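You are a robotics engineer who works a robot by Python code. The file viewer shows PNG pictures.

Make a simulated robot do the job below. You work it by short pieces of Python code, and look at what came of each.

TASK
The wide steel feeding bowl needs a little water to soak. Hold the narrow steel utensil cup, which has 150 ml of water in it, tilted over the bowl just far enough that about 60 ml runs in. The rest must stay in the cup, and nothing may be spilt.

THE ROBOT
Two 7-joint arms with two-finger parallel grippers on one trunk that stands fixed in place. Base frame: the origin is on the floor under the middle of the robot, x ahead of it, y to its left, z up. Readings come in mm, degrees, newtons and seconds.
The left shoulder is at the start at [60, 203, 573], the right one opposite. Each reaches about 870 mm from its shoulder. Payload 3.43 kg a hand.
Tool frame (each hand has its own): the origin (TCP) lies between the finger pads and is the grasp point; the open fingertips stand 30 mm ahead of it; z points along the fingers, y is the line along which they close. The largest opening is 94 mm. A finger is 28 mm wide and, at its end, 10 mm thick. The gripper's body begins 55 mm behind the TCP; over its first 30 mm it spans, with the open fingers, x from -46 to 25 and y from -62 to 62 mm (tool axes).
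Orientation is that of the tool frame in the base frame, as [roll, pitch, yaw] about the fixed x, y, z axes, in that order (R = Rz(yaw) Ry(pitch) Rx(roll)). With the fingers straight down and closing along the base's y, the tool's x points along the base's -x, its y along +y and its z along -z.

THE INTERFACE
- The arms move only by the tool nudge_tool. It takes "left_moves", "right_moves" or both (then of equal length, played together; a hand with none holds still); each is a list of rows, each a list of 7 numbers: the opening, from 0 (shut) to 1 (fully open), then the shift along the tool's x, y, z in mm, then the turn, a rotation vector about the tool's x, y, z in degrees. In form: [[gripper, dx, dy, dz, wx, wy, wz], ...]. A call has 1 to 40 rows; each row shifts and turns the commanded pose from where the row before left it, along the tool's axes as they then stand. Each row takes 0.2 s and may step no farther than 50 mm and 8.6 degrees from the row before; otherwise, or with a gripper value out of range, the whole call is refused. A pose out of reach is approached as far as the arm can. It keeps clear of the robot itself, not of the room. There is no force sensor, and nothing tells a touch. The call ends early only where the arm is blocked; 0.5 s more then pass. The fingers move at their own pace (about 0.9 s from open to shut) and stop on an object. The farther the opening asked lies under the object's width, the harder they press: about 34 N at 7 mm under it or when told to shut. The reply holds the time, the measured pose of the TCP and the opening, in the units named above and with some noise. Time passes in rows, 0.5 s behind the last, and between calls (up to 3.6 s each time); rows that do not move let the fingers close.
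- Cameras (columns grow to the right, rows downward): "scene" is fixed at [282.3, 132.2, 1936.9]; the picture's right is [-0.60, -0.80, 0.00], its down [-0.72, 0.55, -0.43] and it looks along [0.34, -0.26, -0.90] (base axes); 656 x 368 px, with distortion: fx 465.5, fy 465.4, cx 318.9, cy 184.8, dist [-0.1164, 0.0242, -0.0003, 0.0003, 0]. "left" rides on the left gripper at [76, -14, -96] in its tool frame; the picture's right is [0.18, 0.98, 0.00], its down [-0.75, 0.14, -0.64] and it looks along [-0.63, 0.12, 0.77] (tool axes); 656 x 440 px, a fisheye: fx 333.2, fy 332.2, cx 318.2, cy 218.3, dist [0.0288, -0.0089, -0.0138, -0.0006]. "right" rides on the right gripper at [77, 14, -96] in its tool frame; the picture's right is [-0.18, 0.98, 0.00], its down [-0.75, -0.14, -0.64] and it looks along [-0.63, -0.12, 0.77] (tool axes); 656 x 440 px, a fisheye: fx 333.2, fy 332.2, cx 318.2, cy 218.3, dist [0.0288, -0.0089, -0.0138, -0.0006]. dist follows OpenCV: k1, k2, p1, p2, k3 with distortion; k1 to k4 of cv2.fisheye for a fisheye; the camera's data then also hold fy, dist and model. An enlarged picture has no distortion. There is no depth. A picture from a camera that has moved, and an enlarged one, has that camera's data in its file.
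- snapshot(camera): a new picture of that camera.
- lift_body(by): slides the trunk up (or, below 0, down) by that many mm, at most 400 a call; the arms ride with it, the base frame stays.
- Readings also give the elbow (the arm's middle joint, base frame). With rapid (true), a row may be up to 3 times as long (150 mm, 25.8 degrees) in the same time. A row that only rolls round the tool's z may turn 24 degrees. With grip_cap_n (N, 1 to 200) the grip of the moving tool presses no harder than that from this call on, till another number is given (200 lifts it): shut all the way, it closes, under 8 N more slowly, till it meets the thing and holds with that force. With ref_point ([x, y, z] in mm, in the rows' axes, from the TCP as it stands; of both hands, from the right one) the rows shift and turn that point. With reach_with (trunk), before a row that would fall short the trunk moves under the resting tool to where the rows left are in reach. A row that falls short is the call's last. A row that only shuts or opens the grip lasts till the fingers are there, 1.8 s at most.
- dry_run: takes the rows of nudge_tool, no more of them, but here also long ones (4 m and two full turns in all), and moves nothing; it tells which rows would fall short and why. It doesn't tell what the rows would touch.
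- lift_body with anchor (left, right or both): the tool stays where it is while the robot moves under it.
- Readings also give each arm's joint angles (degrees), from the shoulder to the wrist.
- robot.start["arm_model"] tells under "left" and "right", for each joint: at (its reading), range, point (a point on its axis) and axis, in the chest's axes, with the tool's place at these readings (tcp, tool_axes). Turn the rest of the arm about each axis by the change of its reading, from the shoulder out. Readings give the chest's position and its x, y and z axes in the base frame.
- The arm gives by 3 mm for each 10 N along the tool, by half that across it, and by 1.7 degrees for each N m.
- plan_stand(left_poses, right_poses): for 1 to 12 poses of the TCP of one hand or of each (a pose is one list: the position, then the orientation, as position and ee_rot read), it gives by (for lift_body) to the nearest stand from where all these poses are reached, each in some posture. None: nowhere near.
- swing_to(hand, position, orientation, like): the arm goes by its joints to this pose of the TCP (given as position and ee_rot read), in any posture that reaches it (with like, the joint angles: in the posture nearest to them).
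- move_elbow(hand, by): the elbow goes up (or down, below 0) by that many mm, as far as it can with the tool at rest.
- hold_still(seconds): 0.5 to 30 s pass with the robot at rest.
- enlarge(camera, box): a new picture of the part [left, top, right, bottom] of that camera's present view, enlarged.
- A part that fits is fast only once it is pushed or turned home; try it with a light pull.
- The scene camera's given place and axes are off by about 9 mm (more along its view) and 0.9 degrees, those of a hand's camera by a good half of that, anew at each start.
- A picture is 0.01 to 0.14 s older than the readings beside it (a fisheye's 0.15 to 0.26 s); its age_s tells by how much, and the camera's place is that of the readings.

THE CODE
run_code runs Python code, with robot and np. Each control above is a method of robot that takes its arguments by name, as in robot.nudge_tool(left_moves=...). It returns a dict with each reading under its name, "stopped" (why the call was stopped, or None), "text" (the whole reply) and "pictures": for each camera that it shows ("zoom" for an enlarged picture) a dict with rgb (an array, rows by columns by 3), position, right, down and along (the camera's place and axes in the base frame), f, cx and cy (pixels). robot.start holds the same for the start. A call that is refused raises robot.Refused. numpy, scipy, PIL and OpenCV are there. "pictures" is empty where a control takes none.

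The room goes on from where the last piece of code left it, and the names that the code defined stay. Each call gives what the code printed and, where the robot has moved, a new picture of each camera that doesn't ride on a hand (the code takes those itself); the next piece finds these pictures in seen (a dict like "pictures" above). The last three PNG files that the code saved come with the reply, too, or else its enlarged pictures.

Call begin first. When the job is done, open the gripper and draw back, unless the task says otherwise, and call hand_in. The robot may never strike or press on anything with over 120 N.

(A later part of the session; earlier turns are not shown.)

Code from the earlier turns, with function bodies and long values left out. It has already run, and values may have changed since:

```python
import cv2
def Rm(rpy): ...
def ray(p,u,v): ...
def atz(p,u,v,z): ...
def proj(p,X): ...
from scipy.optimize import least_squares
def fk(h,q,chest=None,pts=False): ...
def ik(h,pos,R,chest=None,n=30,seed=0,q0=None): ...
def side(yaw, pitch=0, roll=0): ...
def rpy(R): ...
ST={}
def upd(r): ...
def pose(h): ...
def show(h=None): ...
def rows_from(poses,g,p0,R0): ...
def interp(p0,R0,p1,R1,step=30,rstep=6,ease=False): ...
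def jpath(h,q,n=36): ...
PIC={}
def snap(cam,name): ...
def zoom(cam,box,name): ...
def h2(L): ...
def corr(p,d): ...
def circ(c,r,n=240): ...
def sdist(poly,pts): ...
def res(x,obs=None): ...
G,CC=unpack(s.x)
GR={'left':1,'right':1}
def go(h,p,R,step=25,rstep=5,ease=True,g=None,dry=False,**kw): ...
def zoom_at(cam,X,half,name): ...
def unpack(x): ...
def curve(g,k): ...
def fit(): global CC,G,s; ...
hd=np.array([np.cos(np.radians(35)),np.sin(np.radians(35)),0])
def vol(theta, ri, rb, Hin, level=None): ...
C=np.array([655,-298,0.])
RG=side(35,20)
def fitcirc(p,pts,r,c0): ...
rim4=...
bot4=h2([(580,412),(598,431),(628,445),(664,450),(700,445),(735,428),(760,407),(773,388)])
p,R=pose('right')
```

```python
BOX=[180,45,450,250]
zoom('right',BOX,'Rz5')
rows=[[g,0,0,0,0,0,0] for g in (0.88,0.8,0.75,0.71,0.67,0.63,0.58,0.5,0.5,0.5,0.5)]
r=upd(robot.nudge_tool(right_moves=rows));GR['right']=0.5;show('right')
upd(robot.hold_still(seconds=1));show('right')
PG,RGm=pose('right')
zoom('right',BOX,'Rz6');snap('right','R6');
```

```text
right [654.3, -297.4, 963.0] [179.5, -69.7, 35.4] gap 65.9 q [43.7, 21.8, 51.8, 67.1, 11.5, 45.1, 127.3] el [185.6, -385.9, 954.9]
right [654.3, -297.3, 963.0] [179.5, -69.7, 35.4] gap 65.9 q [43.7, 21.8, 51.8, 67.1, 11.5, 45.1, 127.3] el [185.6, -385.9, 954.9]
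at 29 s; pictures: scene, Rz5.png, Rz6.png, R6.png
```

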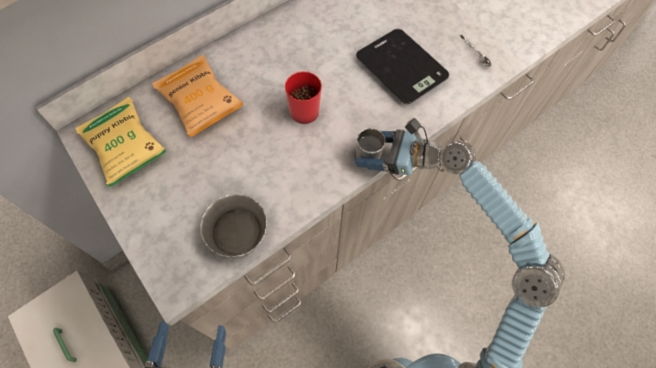

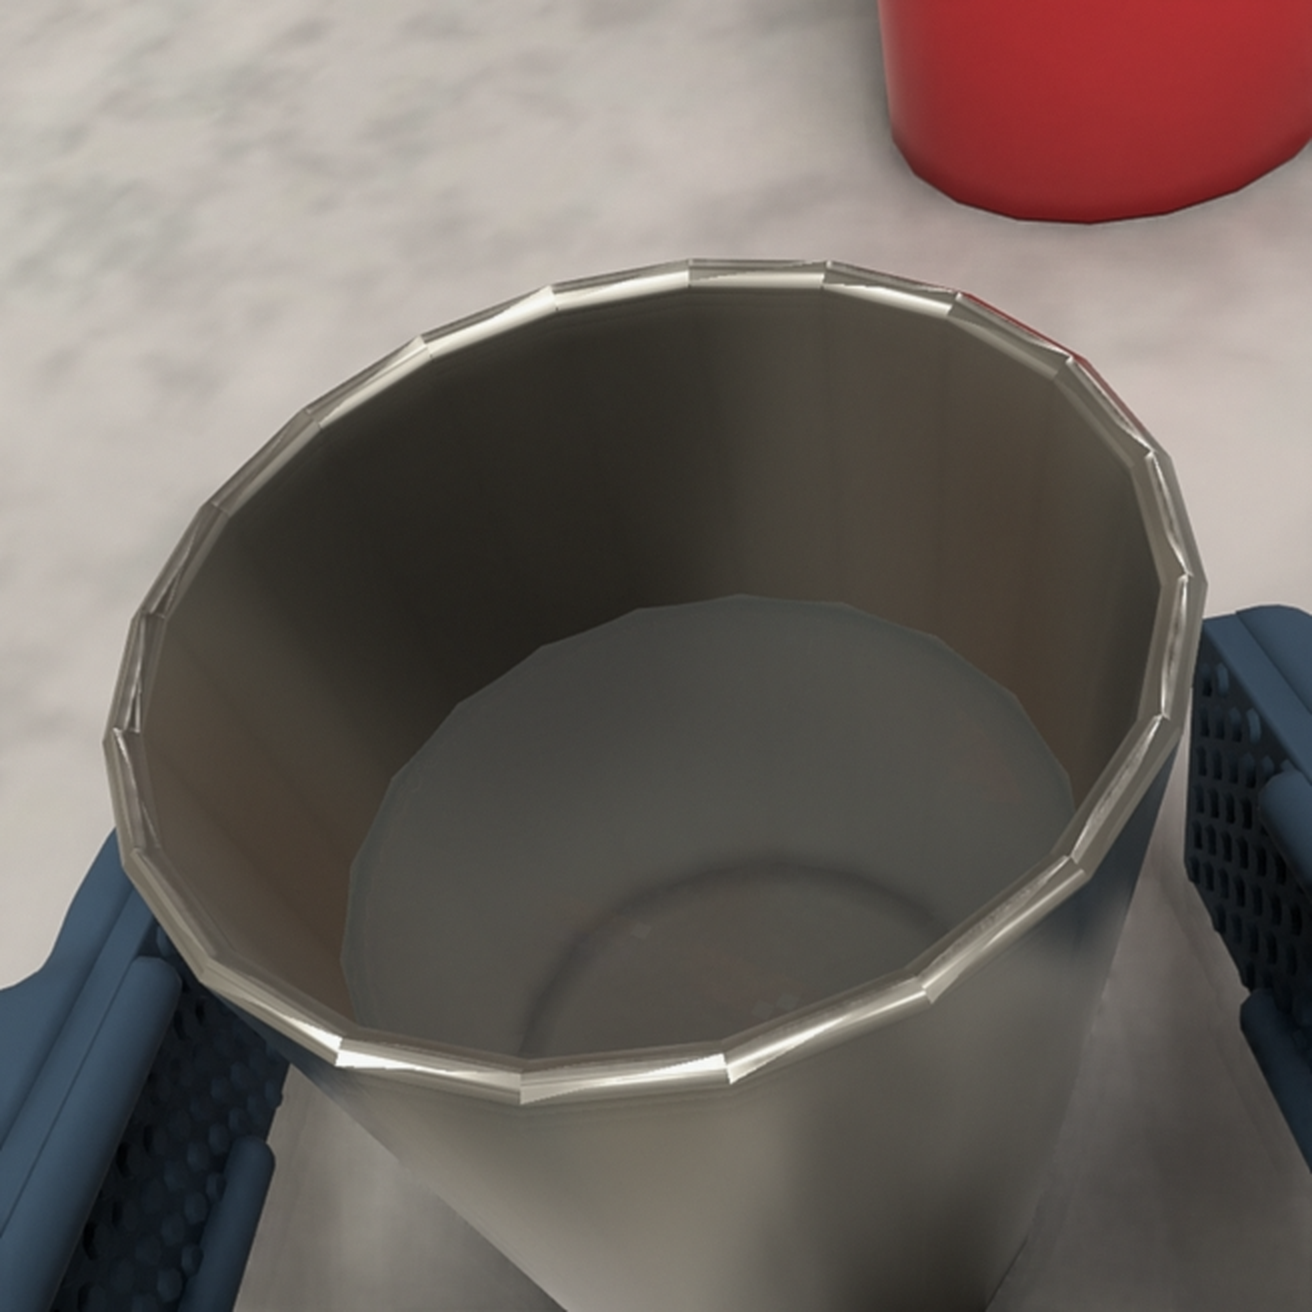

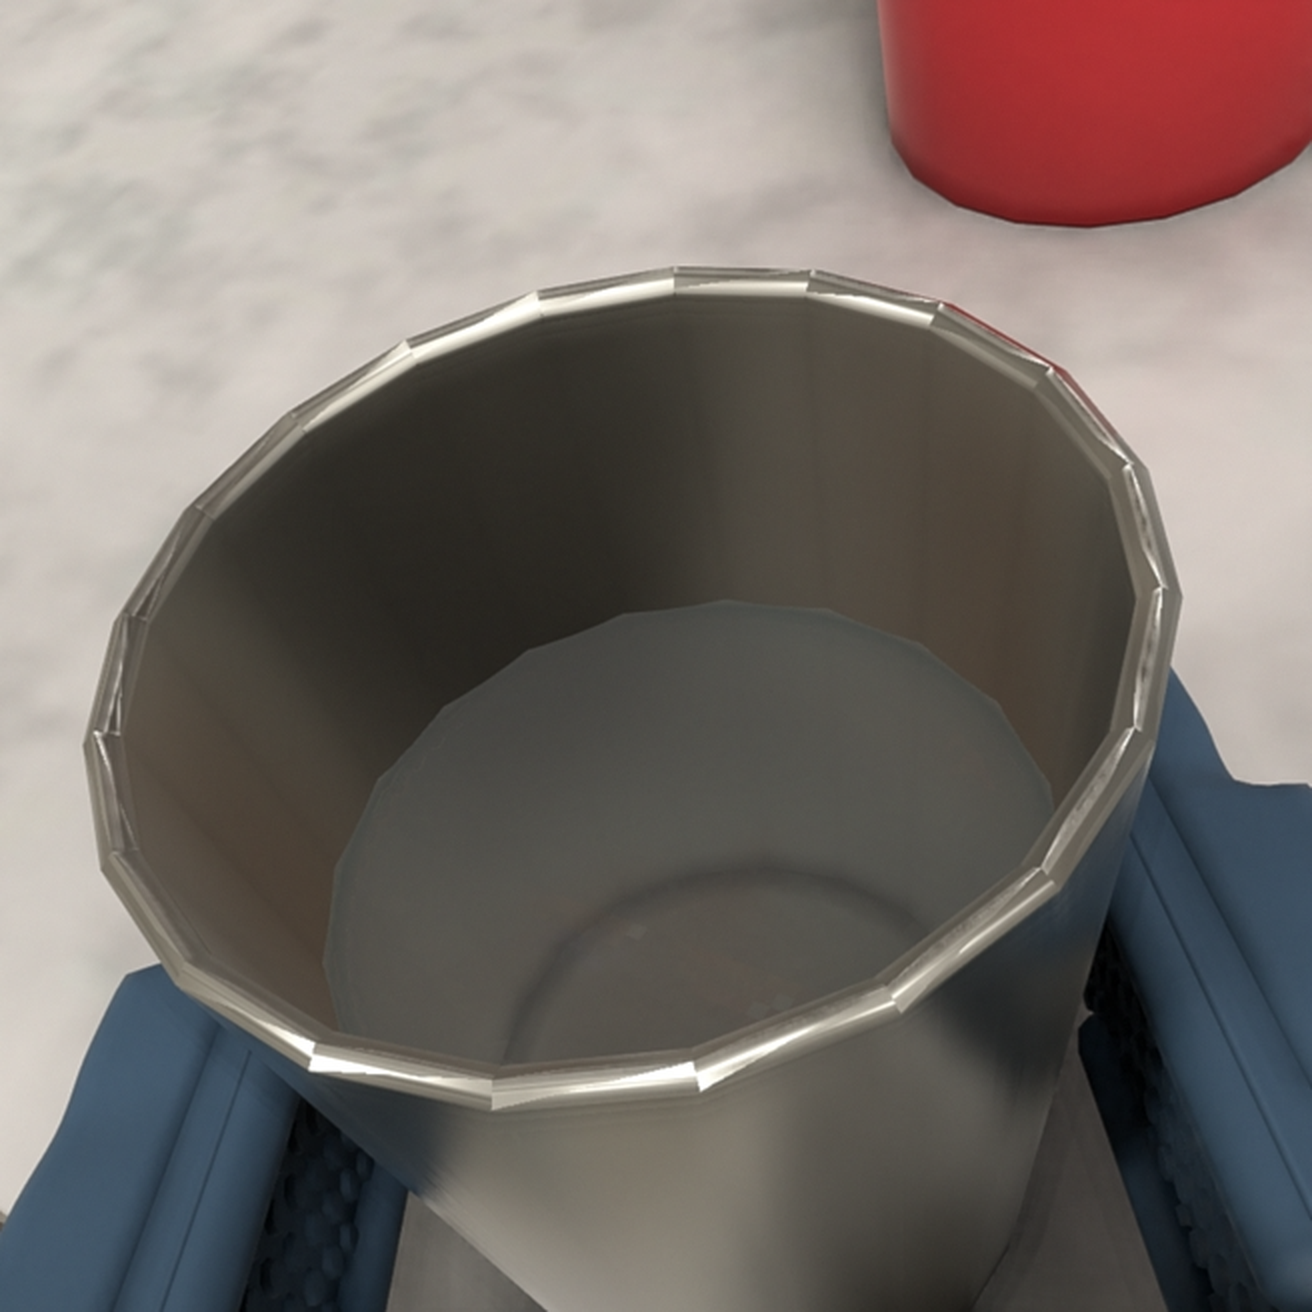

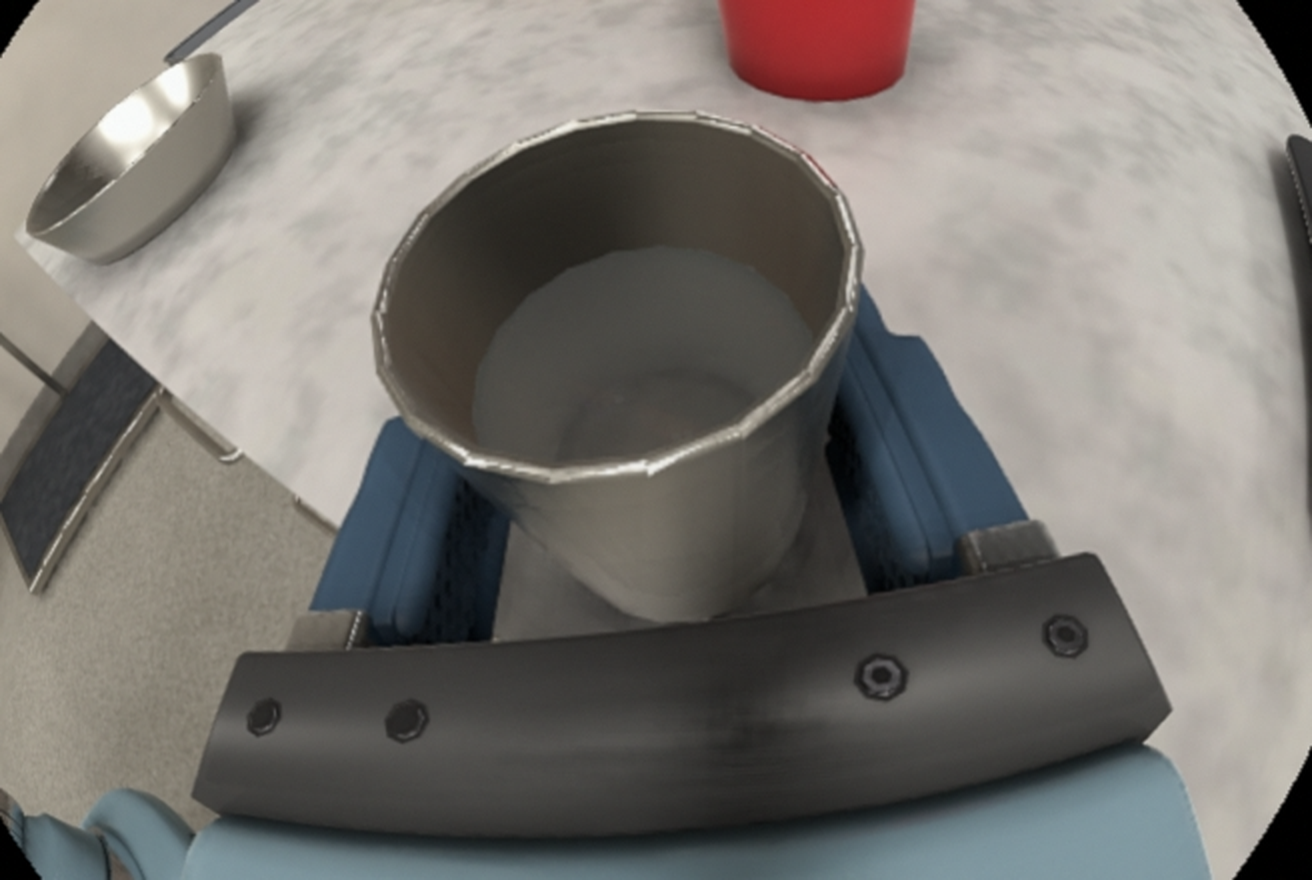

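```python
def camray(p,uv): 
    uv=np.array(uv,float);return np.c_[(uv[:,0]-p['cx'])/p['f'],(uv[:,1]-p['cy'])/p['f'],np.ones(len(uv))]
def rimfit(p,pts,idx=None,rt=34.5):
    idx=np.arange(len(pts)) if idx is None else np.array(idx)
    a=-idx*np.pi/10;M=np.c_[rt*np.cos(a),rt*np.sin(a),0*a]
    K=np.array([[p['f'],0,p['cx']],[0,p['f'],p['cy']],[0,0,1.]])
    ok,rv,tv=cv2.solvePnP(M,np.array(pts,float),K,None,flags=cv2.SOLVEPNP_IPPE)
    rv,tv=cv2.solvePnPRefineLM(M,np.array(pts,float),K,None,rv,tv)
    e=np.sqrt(((cv2.projectPoints(M,rv,tv,K,None)[0][:,0]-pts)**2).sum(1).mean())
    return cv2.Rodrigues(rv)[0],tv[:,0],e
def camB(p): return np.stack([p['right'],p['down'],p['along']],1)
rim5=h2([(691,259),(829,261),(963,291),(1082,358),(1169,457),(1208,586),(1181,732),(1085,876),(933,1003),(731,1085),(522,1105),(338,1063),(202,982),(123,866),(103,739),(135,612),(205,503),(303,408),(420,336),(551,286)])
wat5=h2([(342,961),(352,865),(392,777),(458,702),(542,646),(639,609),(742,594),(843,602),(936,635),(1014,694),(1068,775)])
rim6=h2([(674,267),(813,270),(946,301),(1061,369),(1146,470),(1183,598),(1153,742),(1056,887),(899,1013),(699,1092),(492,1111),(309,1069),(177,985),(101,867),(84,740),(119,613),(190,505),(289,412),(405,341),(537,291)])
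wat6=h2([(324,962),(336,866),(377,779),(443,706),(527,651),(625,614),(727,600),(828,609),(921,644),(998,704),(1050,786)])
def watfit(p,Rc,tc,pts,idx):
    # horizontal 20-gon in the cup frame: depth, radius
    a=-np.array(idx)*np.pi/10
    def f(x):
        M=np.c_[x[1]*np.cos(a),x[1]*np.sin(a),x[0]+0*a];c=M@Rc.T+tc
        return (np.c_[c[:,0]/c[:,2]*p['f']+p['cx'],c[:,1]/c[:,2]*p['f']+p['cy']]-pts).ravel()
    s=least_squares(f,[-29,30]);return s.x,np.sqrt((s.fun**2).mean())
for n,rim,wat in (('Rz5',rim5,wat5),('Rz6',rim6,wat6)):
    p=PIC[n];Rc,tc,e=rimfit(p,rim)
    print(n,'err',round(e,2),'axis',(camB(p)@Rc[:,2]).round(4),'centre',(camB(p)@tc+p['position']).round(1))
    for k0 in (-7,-6,-5): print(k0,watfit(p,Rc,tc,wat,np.arange(11)+k0))
p,R=pose('right')
go('right',p+[0,0,25],R,step=5)
upd(robot.hold_still(seconds=1));show('right')
zoom('right',BOX,'Rz7');
```

```text
Rz5 err 1.81 axis [-0.0039 -0.0042  1.    ] centre [ 658.5 -298.6 1008.2]
-7 (array([-26.98443628,  27.47154937]), np.float64(34.429509208908776))
-6 (array([-29.57851928,  30.32241757]), np.float64(0.5271672784876213))
-5 (array([-26.10601436,  26.9152636 ]), np.float64(33.645368653812625))
Rz6 err 2.02 axis [-0.0037 -0.001   1.    ] centre [ 658.3 -297.1 1007.7]
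-7 (array([-27.31180479,  27.61043689]), np.float64(34.4088491089289))
-6 (array([-29.69160752,  30.36761828]), np.float64(0.42699132219538677))
-5 (array([-26.0278878 ,  26.88936175]), np.float64(33.472198001844774))
right [655.2, -296.9, 986.7] [179.6, -69.9, 35.2] gap 70.1 q [39.8, 22.0, 49.8, 61.8, 9.2, 48.7, 130.6] el [196.3, -378.4, 959.7]
right [655.2, -296.9, 986.7] [179.9, -69.8, 34.9] gap 68.1 q [39.8, 22.1, 49.8, 61.8, 9.3, 48.6, 130.7] el [196.3, -378.4, 959.7]
at 32 s; pictures: scene, Rz7.png
```

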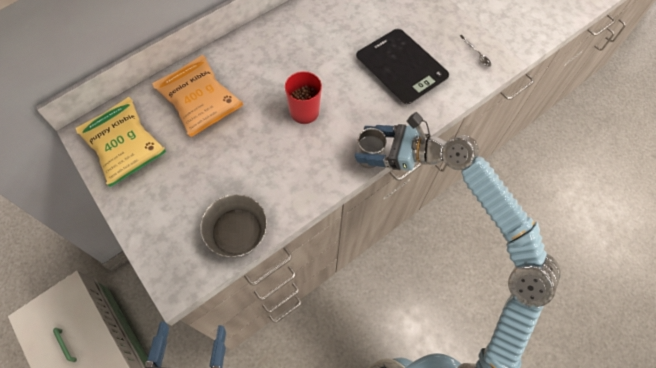

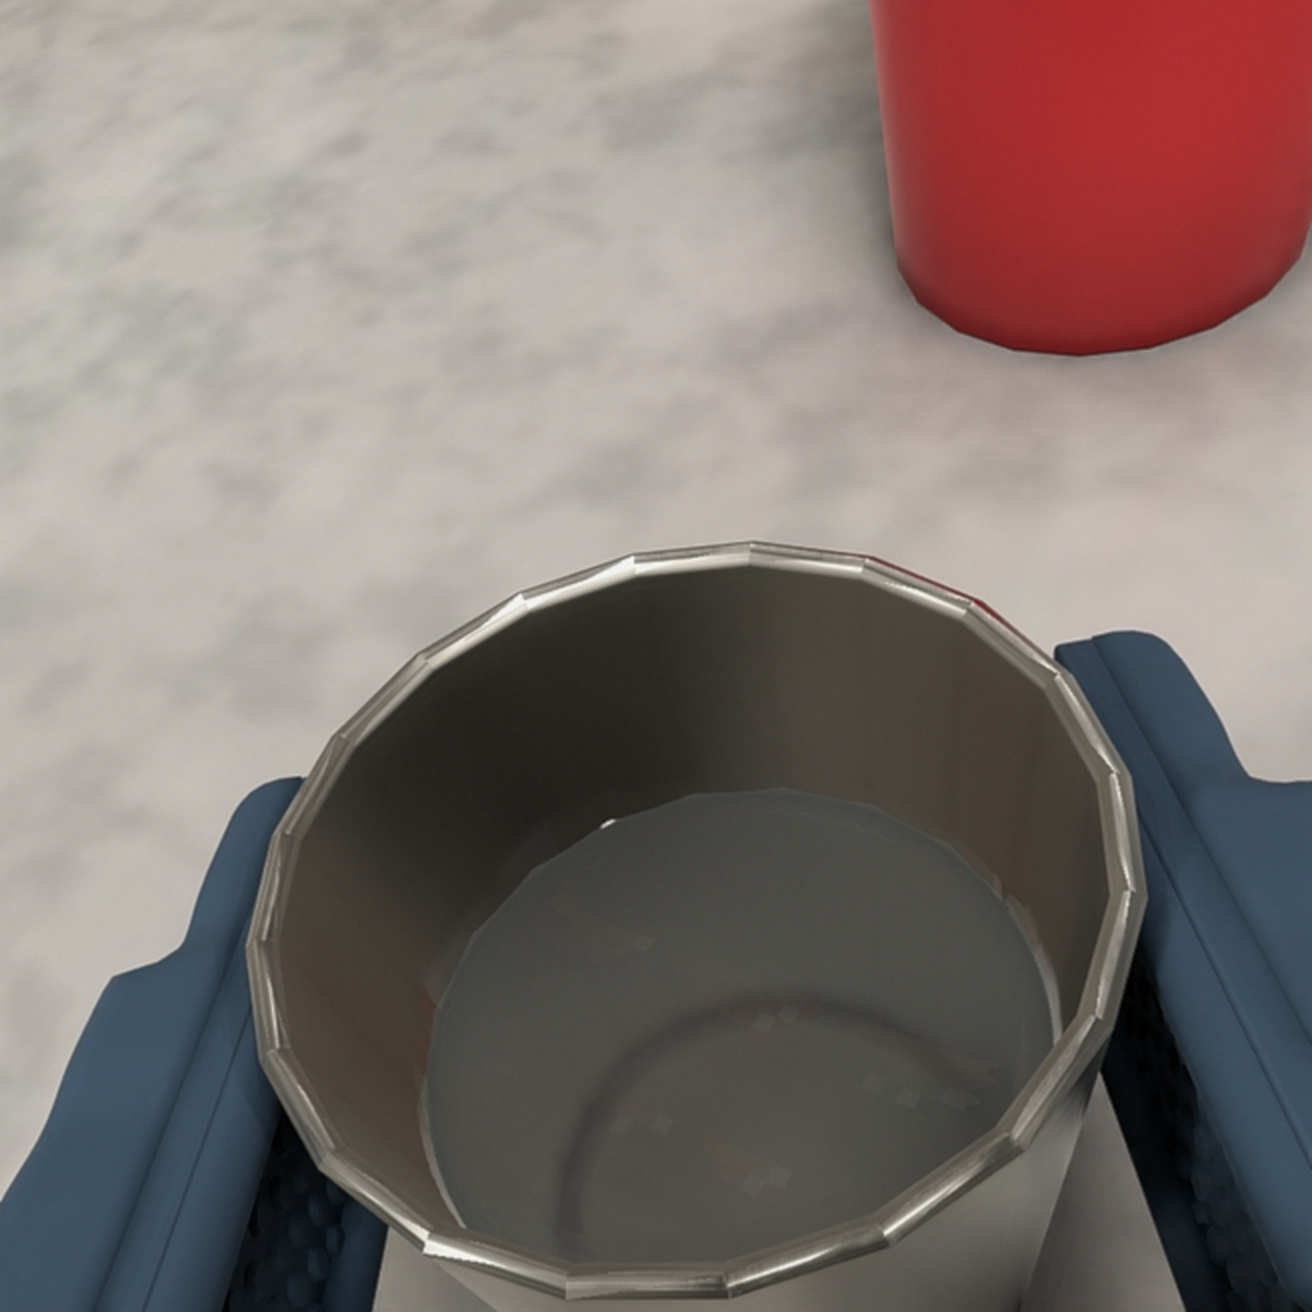

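```python
rim7=h2([(752,541),(872,556),(982,600),(1071,673),(1131,774),(1147,897),(1112,1027),(1023,1150),(890,1247),(730,1297),(567,1298),(423,1253),(320,1168),(261,1060),(247,943),(273,832),(330,735),(417,655),(520,592),(633,555)])
p=PIC['Rz7'];Rc,tc,e=rimfit(p,rim7)
print('err',round(e,2),'axis',(camB(p)@Rc[:,2]).round(4),'centre',(camB(p)@tc+p['position']).round(1))
print(GR)
r=upd(robot.hold_still(seconds=1));print(r['text'])
snap('right','R7');zoom_at('left',[640,-310,960],60,'Lc7');
```

```text
err 0.91 axis [-0.0026  0.0053  1.    ] centre [ 655.2 -298.  1007.8]
{'left': 1, 'right': 0.5}
time: 32.7
left_position: [498.9, 262.1, 1097.4]
left_ee_rot: [-179.3, -74.4, -40.5]
left_finger_gap: 94.1
left_joint angles: [-25.3, -5.8, -24.4, 73.2, 31.9, 59.2, 126.1]
left_elbow: [63.5, 333.0, 1012.4]
right_position: [655.2, -296.8, 986.7]
right_ee_rot: [179.9, -69.8, 34.9]
right_finger_gap: 68.1
right_joint angles: [39.8, 22.1, 49.8, 61.8, 9.3, 48.6, 130.7]
right_elbow: [196.3, -378.4, 959.7]
trunk travel left (down, up): [-248.0, 2.0]
chest position: [1.3, -0.1, 691.1]
chest axes: [[1.0, 0.0, -0.002], [0.0, 1.0, 0.0002], [0.002, -0.0002, 1.0]]
at 33 s; pictures: scene, R7.png, Lc7.png
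```

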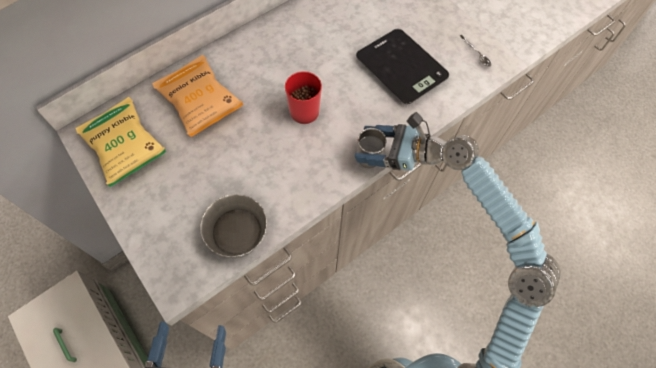

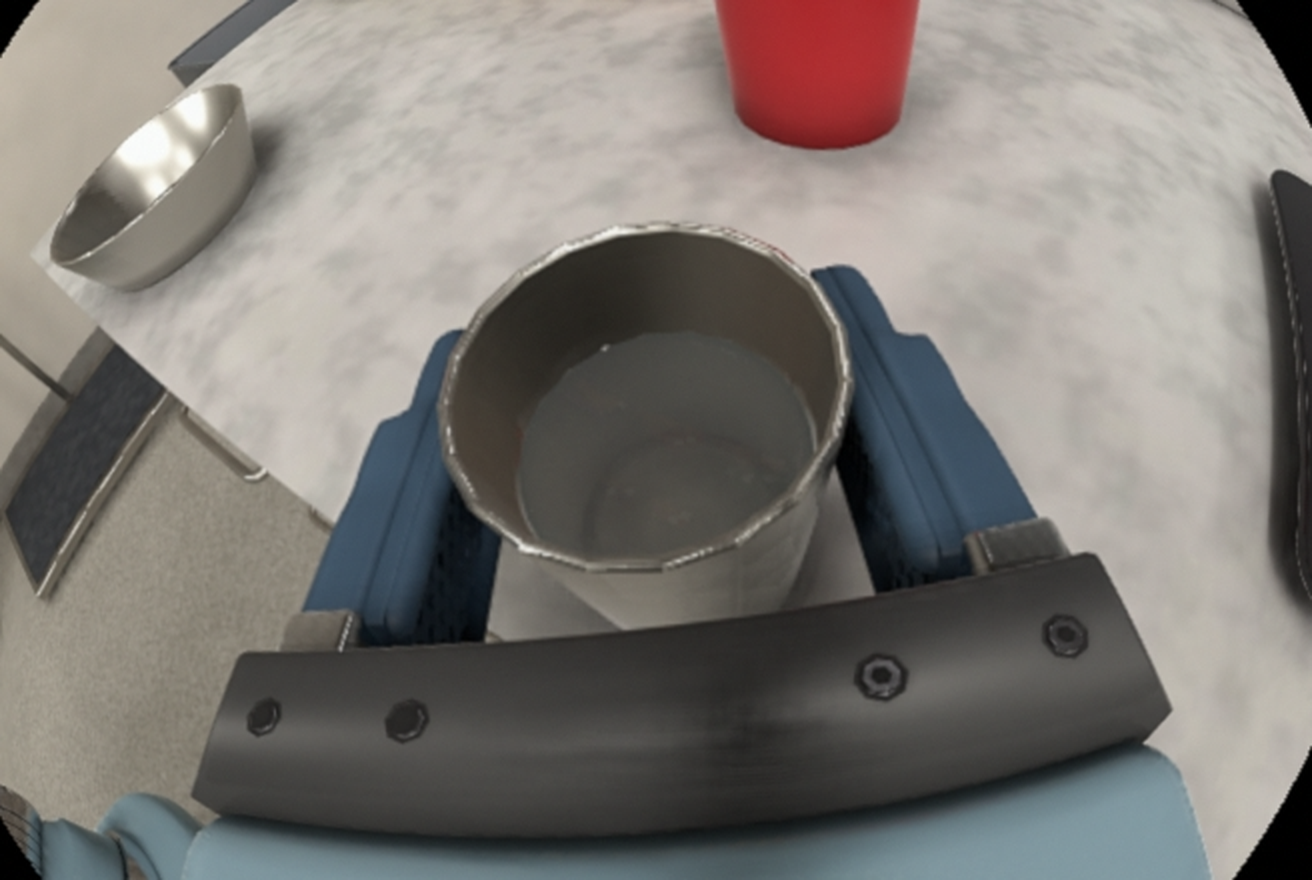

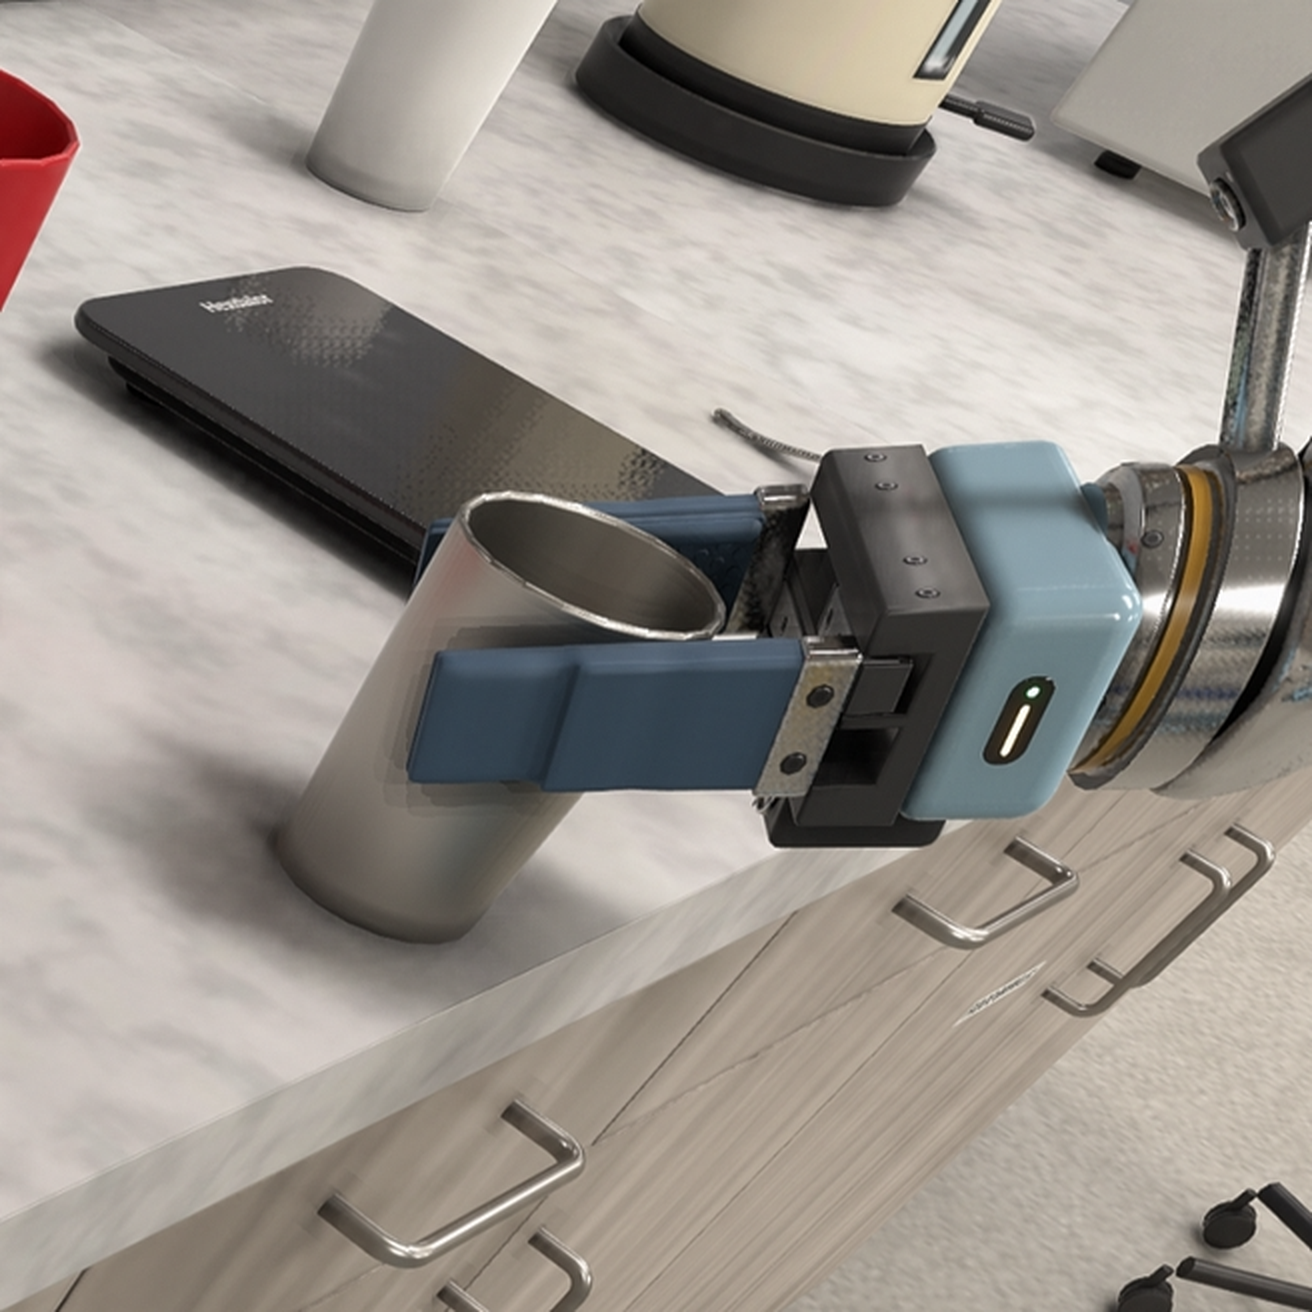

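```python
r=upd(robot.nudge_tool(right_moves=[[g,0,0,0,0,0,0] for g in (0.78,0.85,1,1)]));GR['right']=1;show('right')
go('right',PG+[-2.5,0,-1],RGm,step=8)
upd(robot.hold_still(seconds=0.5));show('right')
zoom('right',BOX,'Rz8a')
r=upd(robot.nudge_tool(right_moves=[[g,0,0,0,0,0,0] for g in (0.85,0.77,0.72,0.67,0,0,0,0)]));GR['right']=0;show('right')
upd(robot.hold_still(seconds=1));show('right')
PG,RGm=pose('right')
zoom('right',BOX,'Rz8')
go('right',PG+[0,0,4],RGm,step=2)
for i in range(3): upd(robot.hold_still(seconds=0.7));print(ST['right_finger_gap'],ST['right_position'])
zoom('right',BOX,'Rz9');
```

```text
right [655.1, -296.5, 986.7] [179.0, -69.8, 35.7] gap 94.2 q [39.9, 22.0, 49.8, 61.9, 9.3, 48.5, 130.4] el [192.9, -379.2, 955.2]
right [651.2, -297.9, 961.2] [-179.3, -69.6, 35.0] gap 94.2 q [44.1, 21.3, 51.5, 67.5, 13.0, 45.8, 126.4] el [185.5, -388.4, 956.9]
right [651.1, -298.1, 961.5] [-179.4, -69.6, 34.9] gap 94.2 q [44.1, 21.3, 51.4, 67.5, 13.0, 45.8, 126.4] el [185.5, -388.4, 956.9]
right [651.5, -297.6, 961.4] [179.8, -69.5, 35.6] gap 65.2 q [43.9, 21.2, 51.3, 67.5, 12.8, 45.6, 126.4] el [186.6, -383.9, 957.2]
right [651.6, -297.5, 961.4] [179.8, -69.6, 35.6] gap 65.2 q [43.9, 21.2, 51.3, 67.5, 12.8, 45.6, 126.3] el [186.6, -383.9, 957.2]
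right [651.8, -297.6, 965.2] [179.9, -69.5, 35.5] gap 65.2 q [43.4, 21.3, 51.0, 66.7, 12.5, 46.2, 126.8] el [184.0, -384.5, 957.4]
65.2 [651.7, -297.5, 965.4]
65.2 [651.7, -297.5, 965.3]
65.2 [651.7, -297.5, 965.3]
at 43 s; pictures: scene, Rz8a.png, Rz8.png, Rz9.png
```

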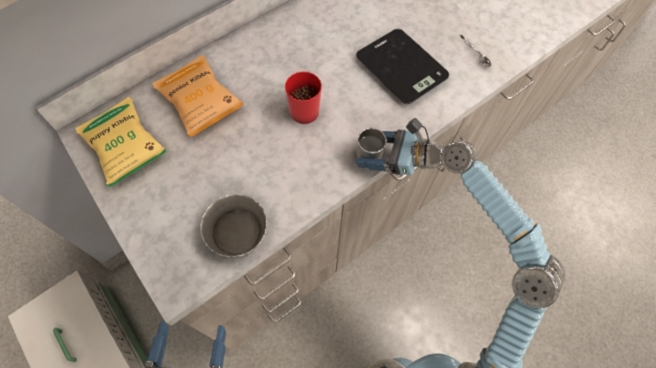

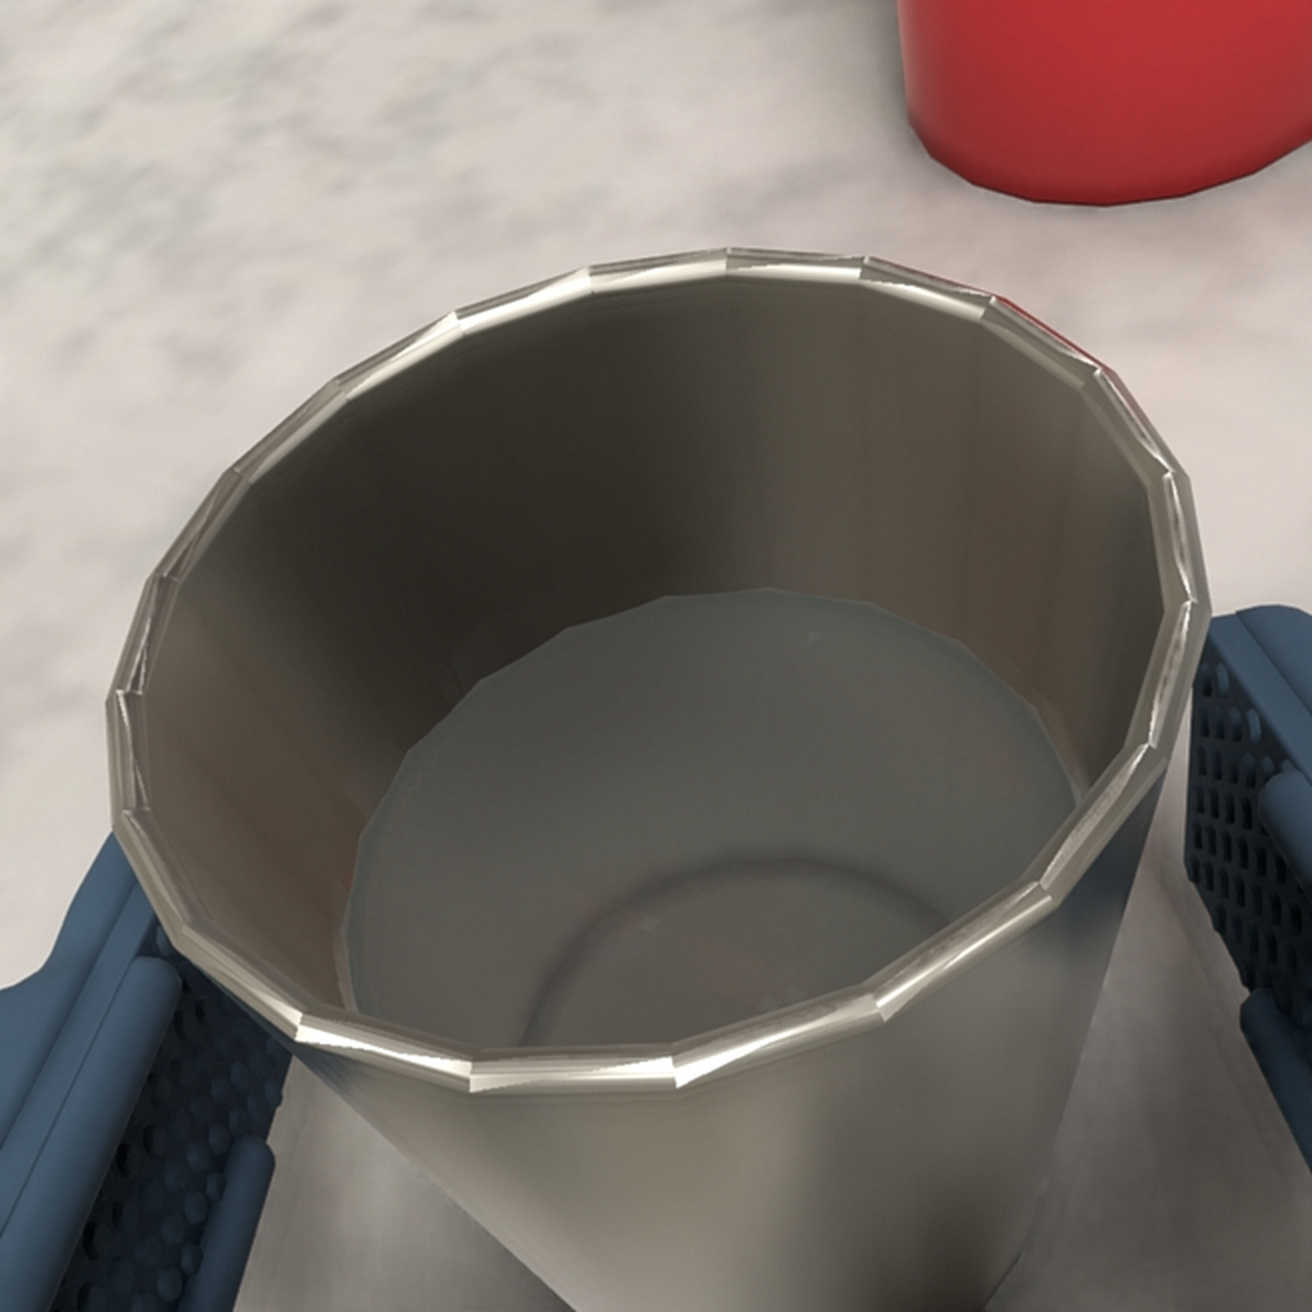

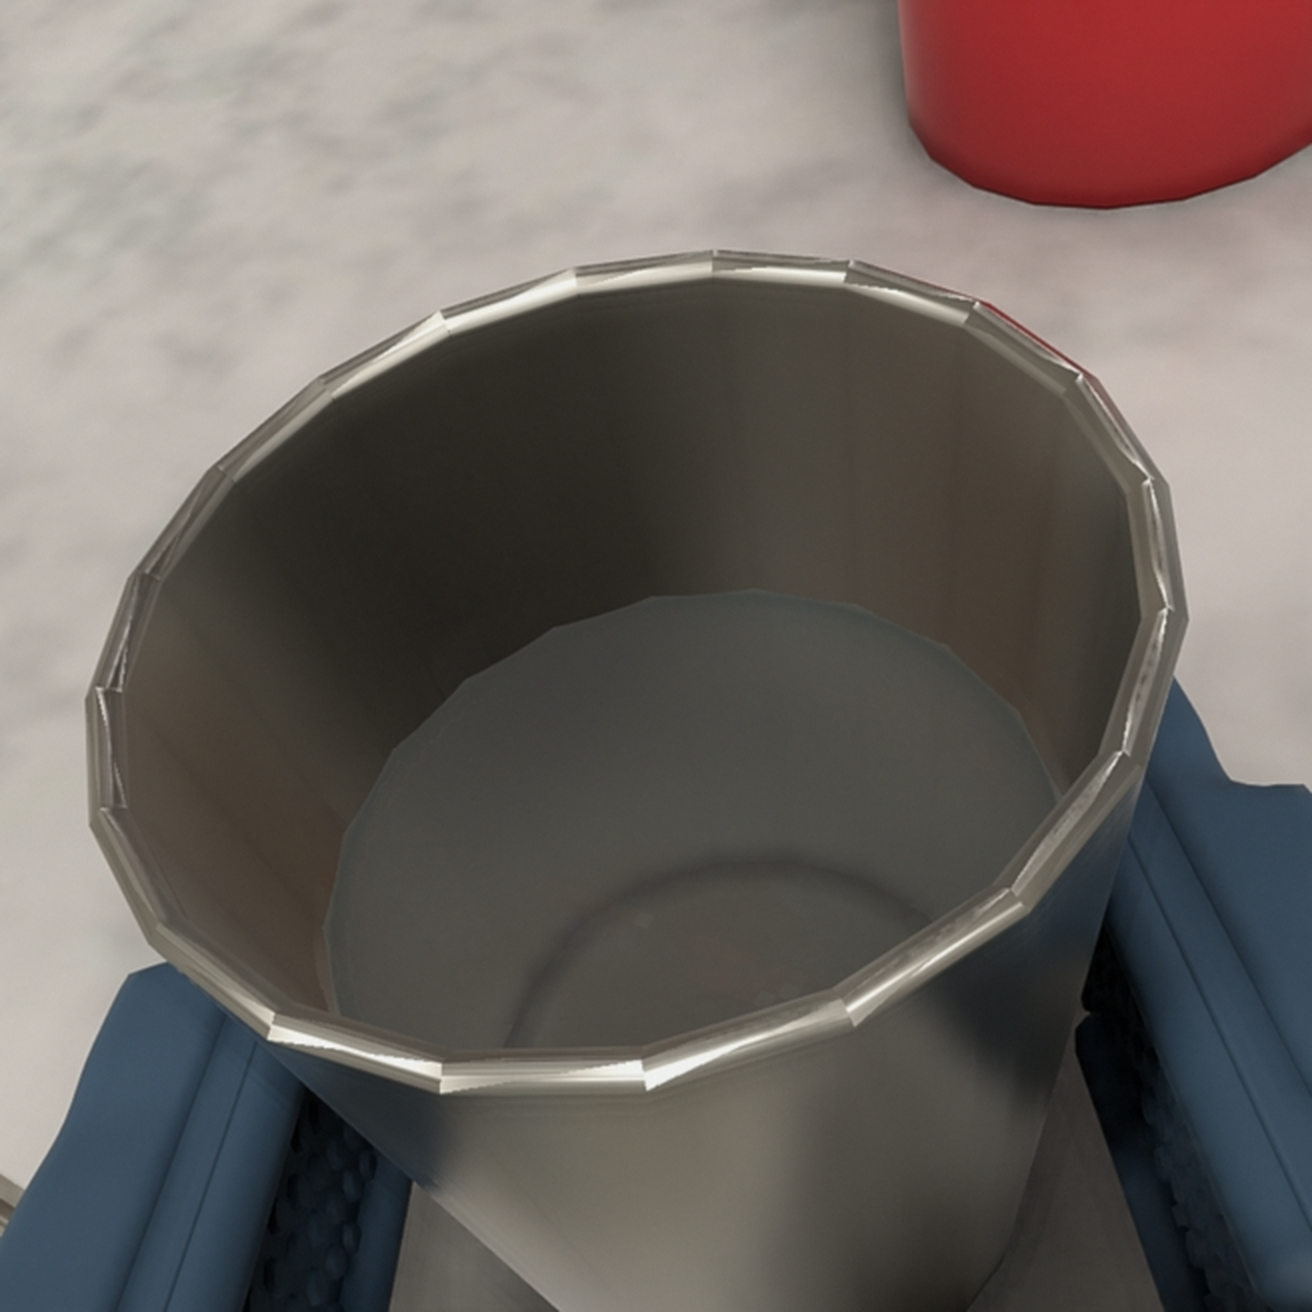

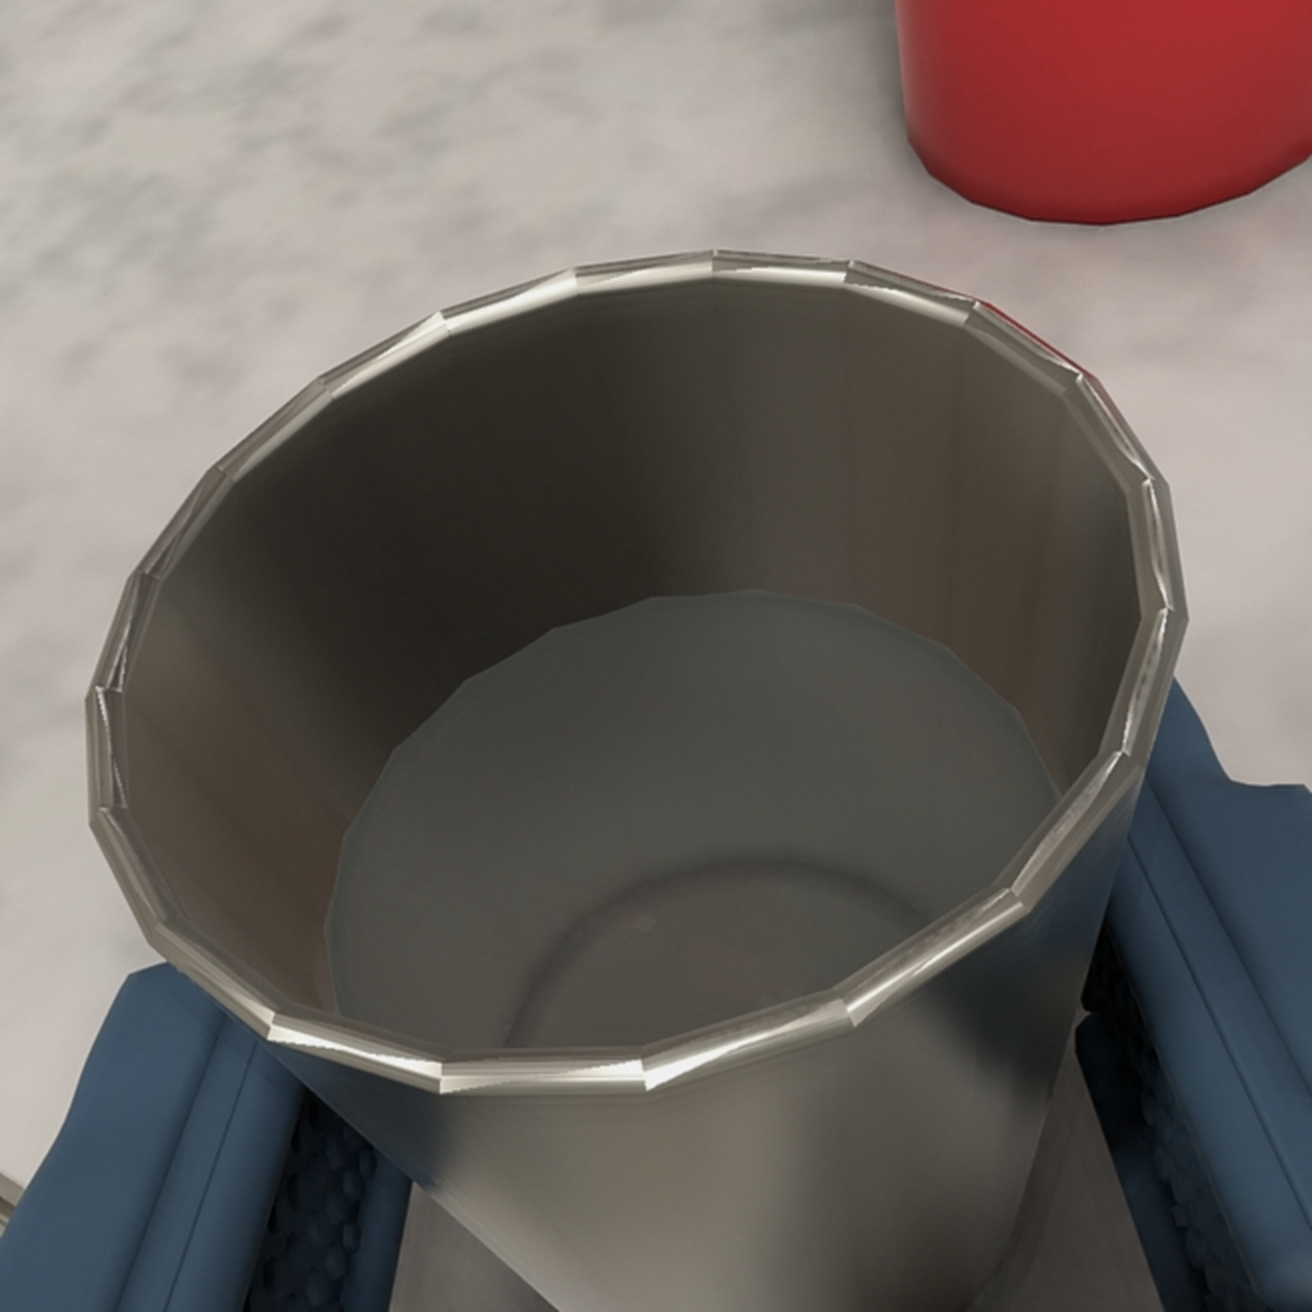

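```python
rim9=h2([(716,249),(855,260),(988,302),(1099,380),(1170,488),(1188,622),(1144,767),(1029,910),(855,1025),(646,1090),(442,1094),(269,1038),(150,944),(88,822),(86,695),(130,574),(211,467),(317,378),(440,311),(574,268)])
wat9=h2([(324,930),(345,834),(394,749),(466,680),(554,628),(652,597),(755,589),(856,604),(946,645),(1018,711)])
p=PIC['Rz9'];Rc9,tc9,e=rimfit(p,rim9)
print('err',round(e,2),'axis',(camB(p)@Rc9[:,2]).round(4),'centre',(camB(p)@tc9+p['position']).round(1),watfit(p,Rc9,tc9,wat9,np.arange(10)-6))
def rimshift(name,ref='Rz9'):
    a=cv2.cvtColor(PIC[ref]['rgb'],cv2.COLOR_RGB2GRAY);b=cv2.cvtColor(PIC[name]['rgb'],cv2.COLOR_RGB2GRAY)
    q,st,_=cv2.calcOpticalFlowPyrLK(a,b,rim9.astype(np.float32)[:,None],None,winSize=(25,25),maxLevel=3)
    d=q[:,0]-rim9;return np.median(d,0).round(2),np.median(np.hypot(*d.T)).round(2)
for dz in (10,18,28,42):
    go('right',PG+[0,0,dz],RGm,step=3)
    upd(robot.hold_still(seconds=1))
    zoom('right',BOX,'Rz10');sh=rimshift('Rz10');print(dz,ST['right_finger_gap'],sh)
    if abs(ST['right_finger_gap']-65.2)>0.5 or sh[1]>3: break
zoom_at('left',[640,-310,985],60,'Lc10');
```

```text
err 1.3 axis [ 0.0015 -0.0028  1.    ] centre [ 654.9 -297.8 1010. ] (array([-29.35204266,  30.21982592]), np.float64(0.5131463136264393))
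right [650.6, -296.9, 973.0] [179.9, -69.5, 35.5] gap 65.2 q [42.6, 21.2, 50.6, 65.6, 12.1, 47.1, 127.6] el [184.6, -382.4, 957.2]
10 65.2 (array([0.09, 0.14]), np.float64(0.3))
right [652.3, -298.5, 978.8] [-179.5, -70.0, 35.0] gap 65.2 q [43.4, 22.2, 53.2, 64.1, 9.3, 47.7, 129.6] el [188.0, -387.2, 955.7]
18 65.2 (array([0.12, 0.1 ]), np.float64(0.31))
right [651.5, -297.1, 989.2] [178.8, -69.5, 36.6] gap 65.2 q [41.2, 22.3, 52.0, 61.6, 7.8, 49.4, 131.0] el [196.1, -380.0, 960.1]
28 65.2 (array([ 0.03, -0.08]), np.float64(0.17))
right [650.8, -296.6, 1004.7] [-179.2, -69.7, 34.7] gap 65.2 q [38.6, 22.9, 50.8, 57.7, 6.6, 52.1, 133.2] el [199.5, -378.3, 958.8]
42 65.2 (array([-0.18, -0.33]), np.float64(0.6))
at 52 s; pictures: scene, Rz10.png, Lc10.png
```

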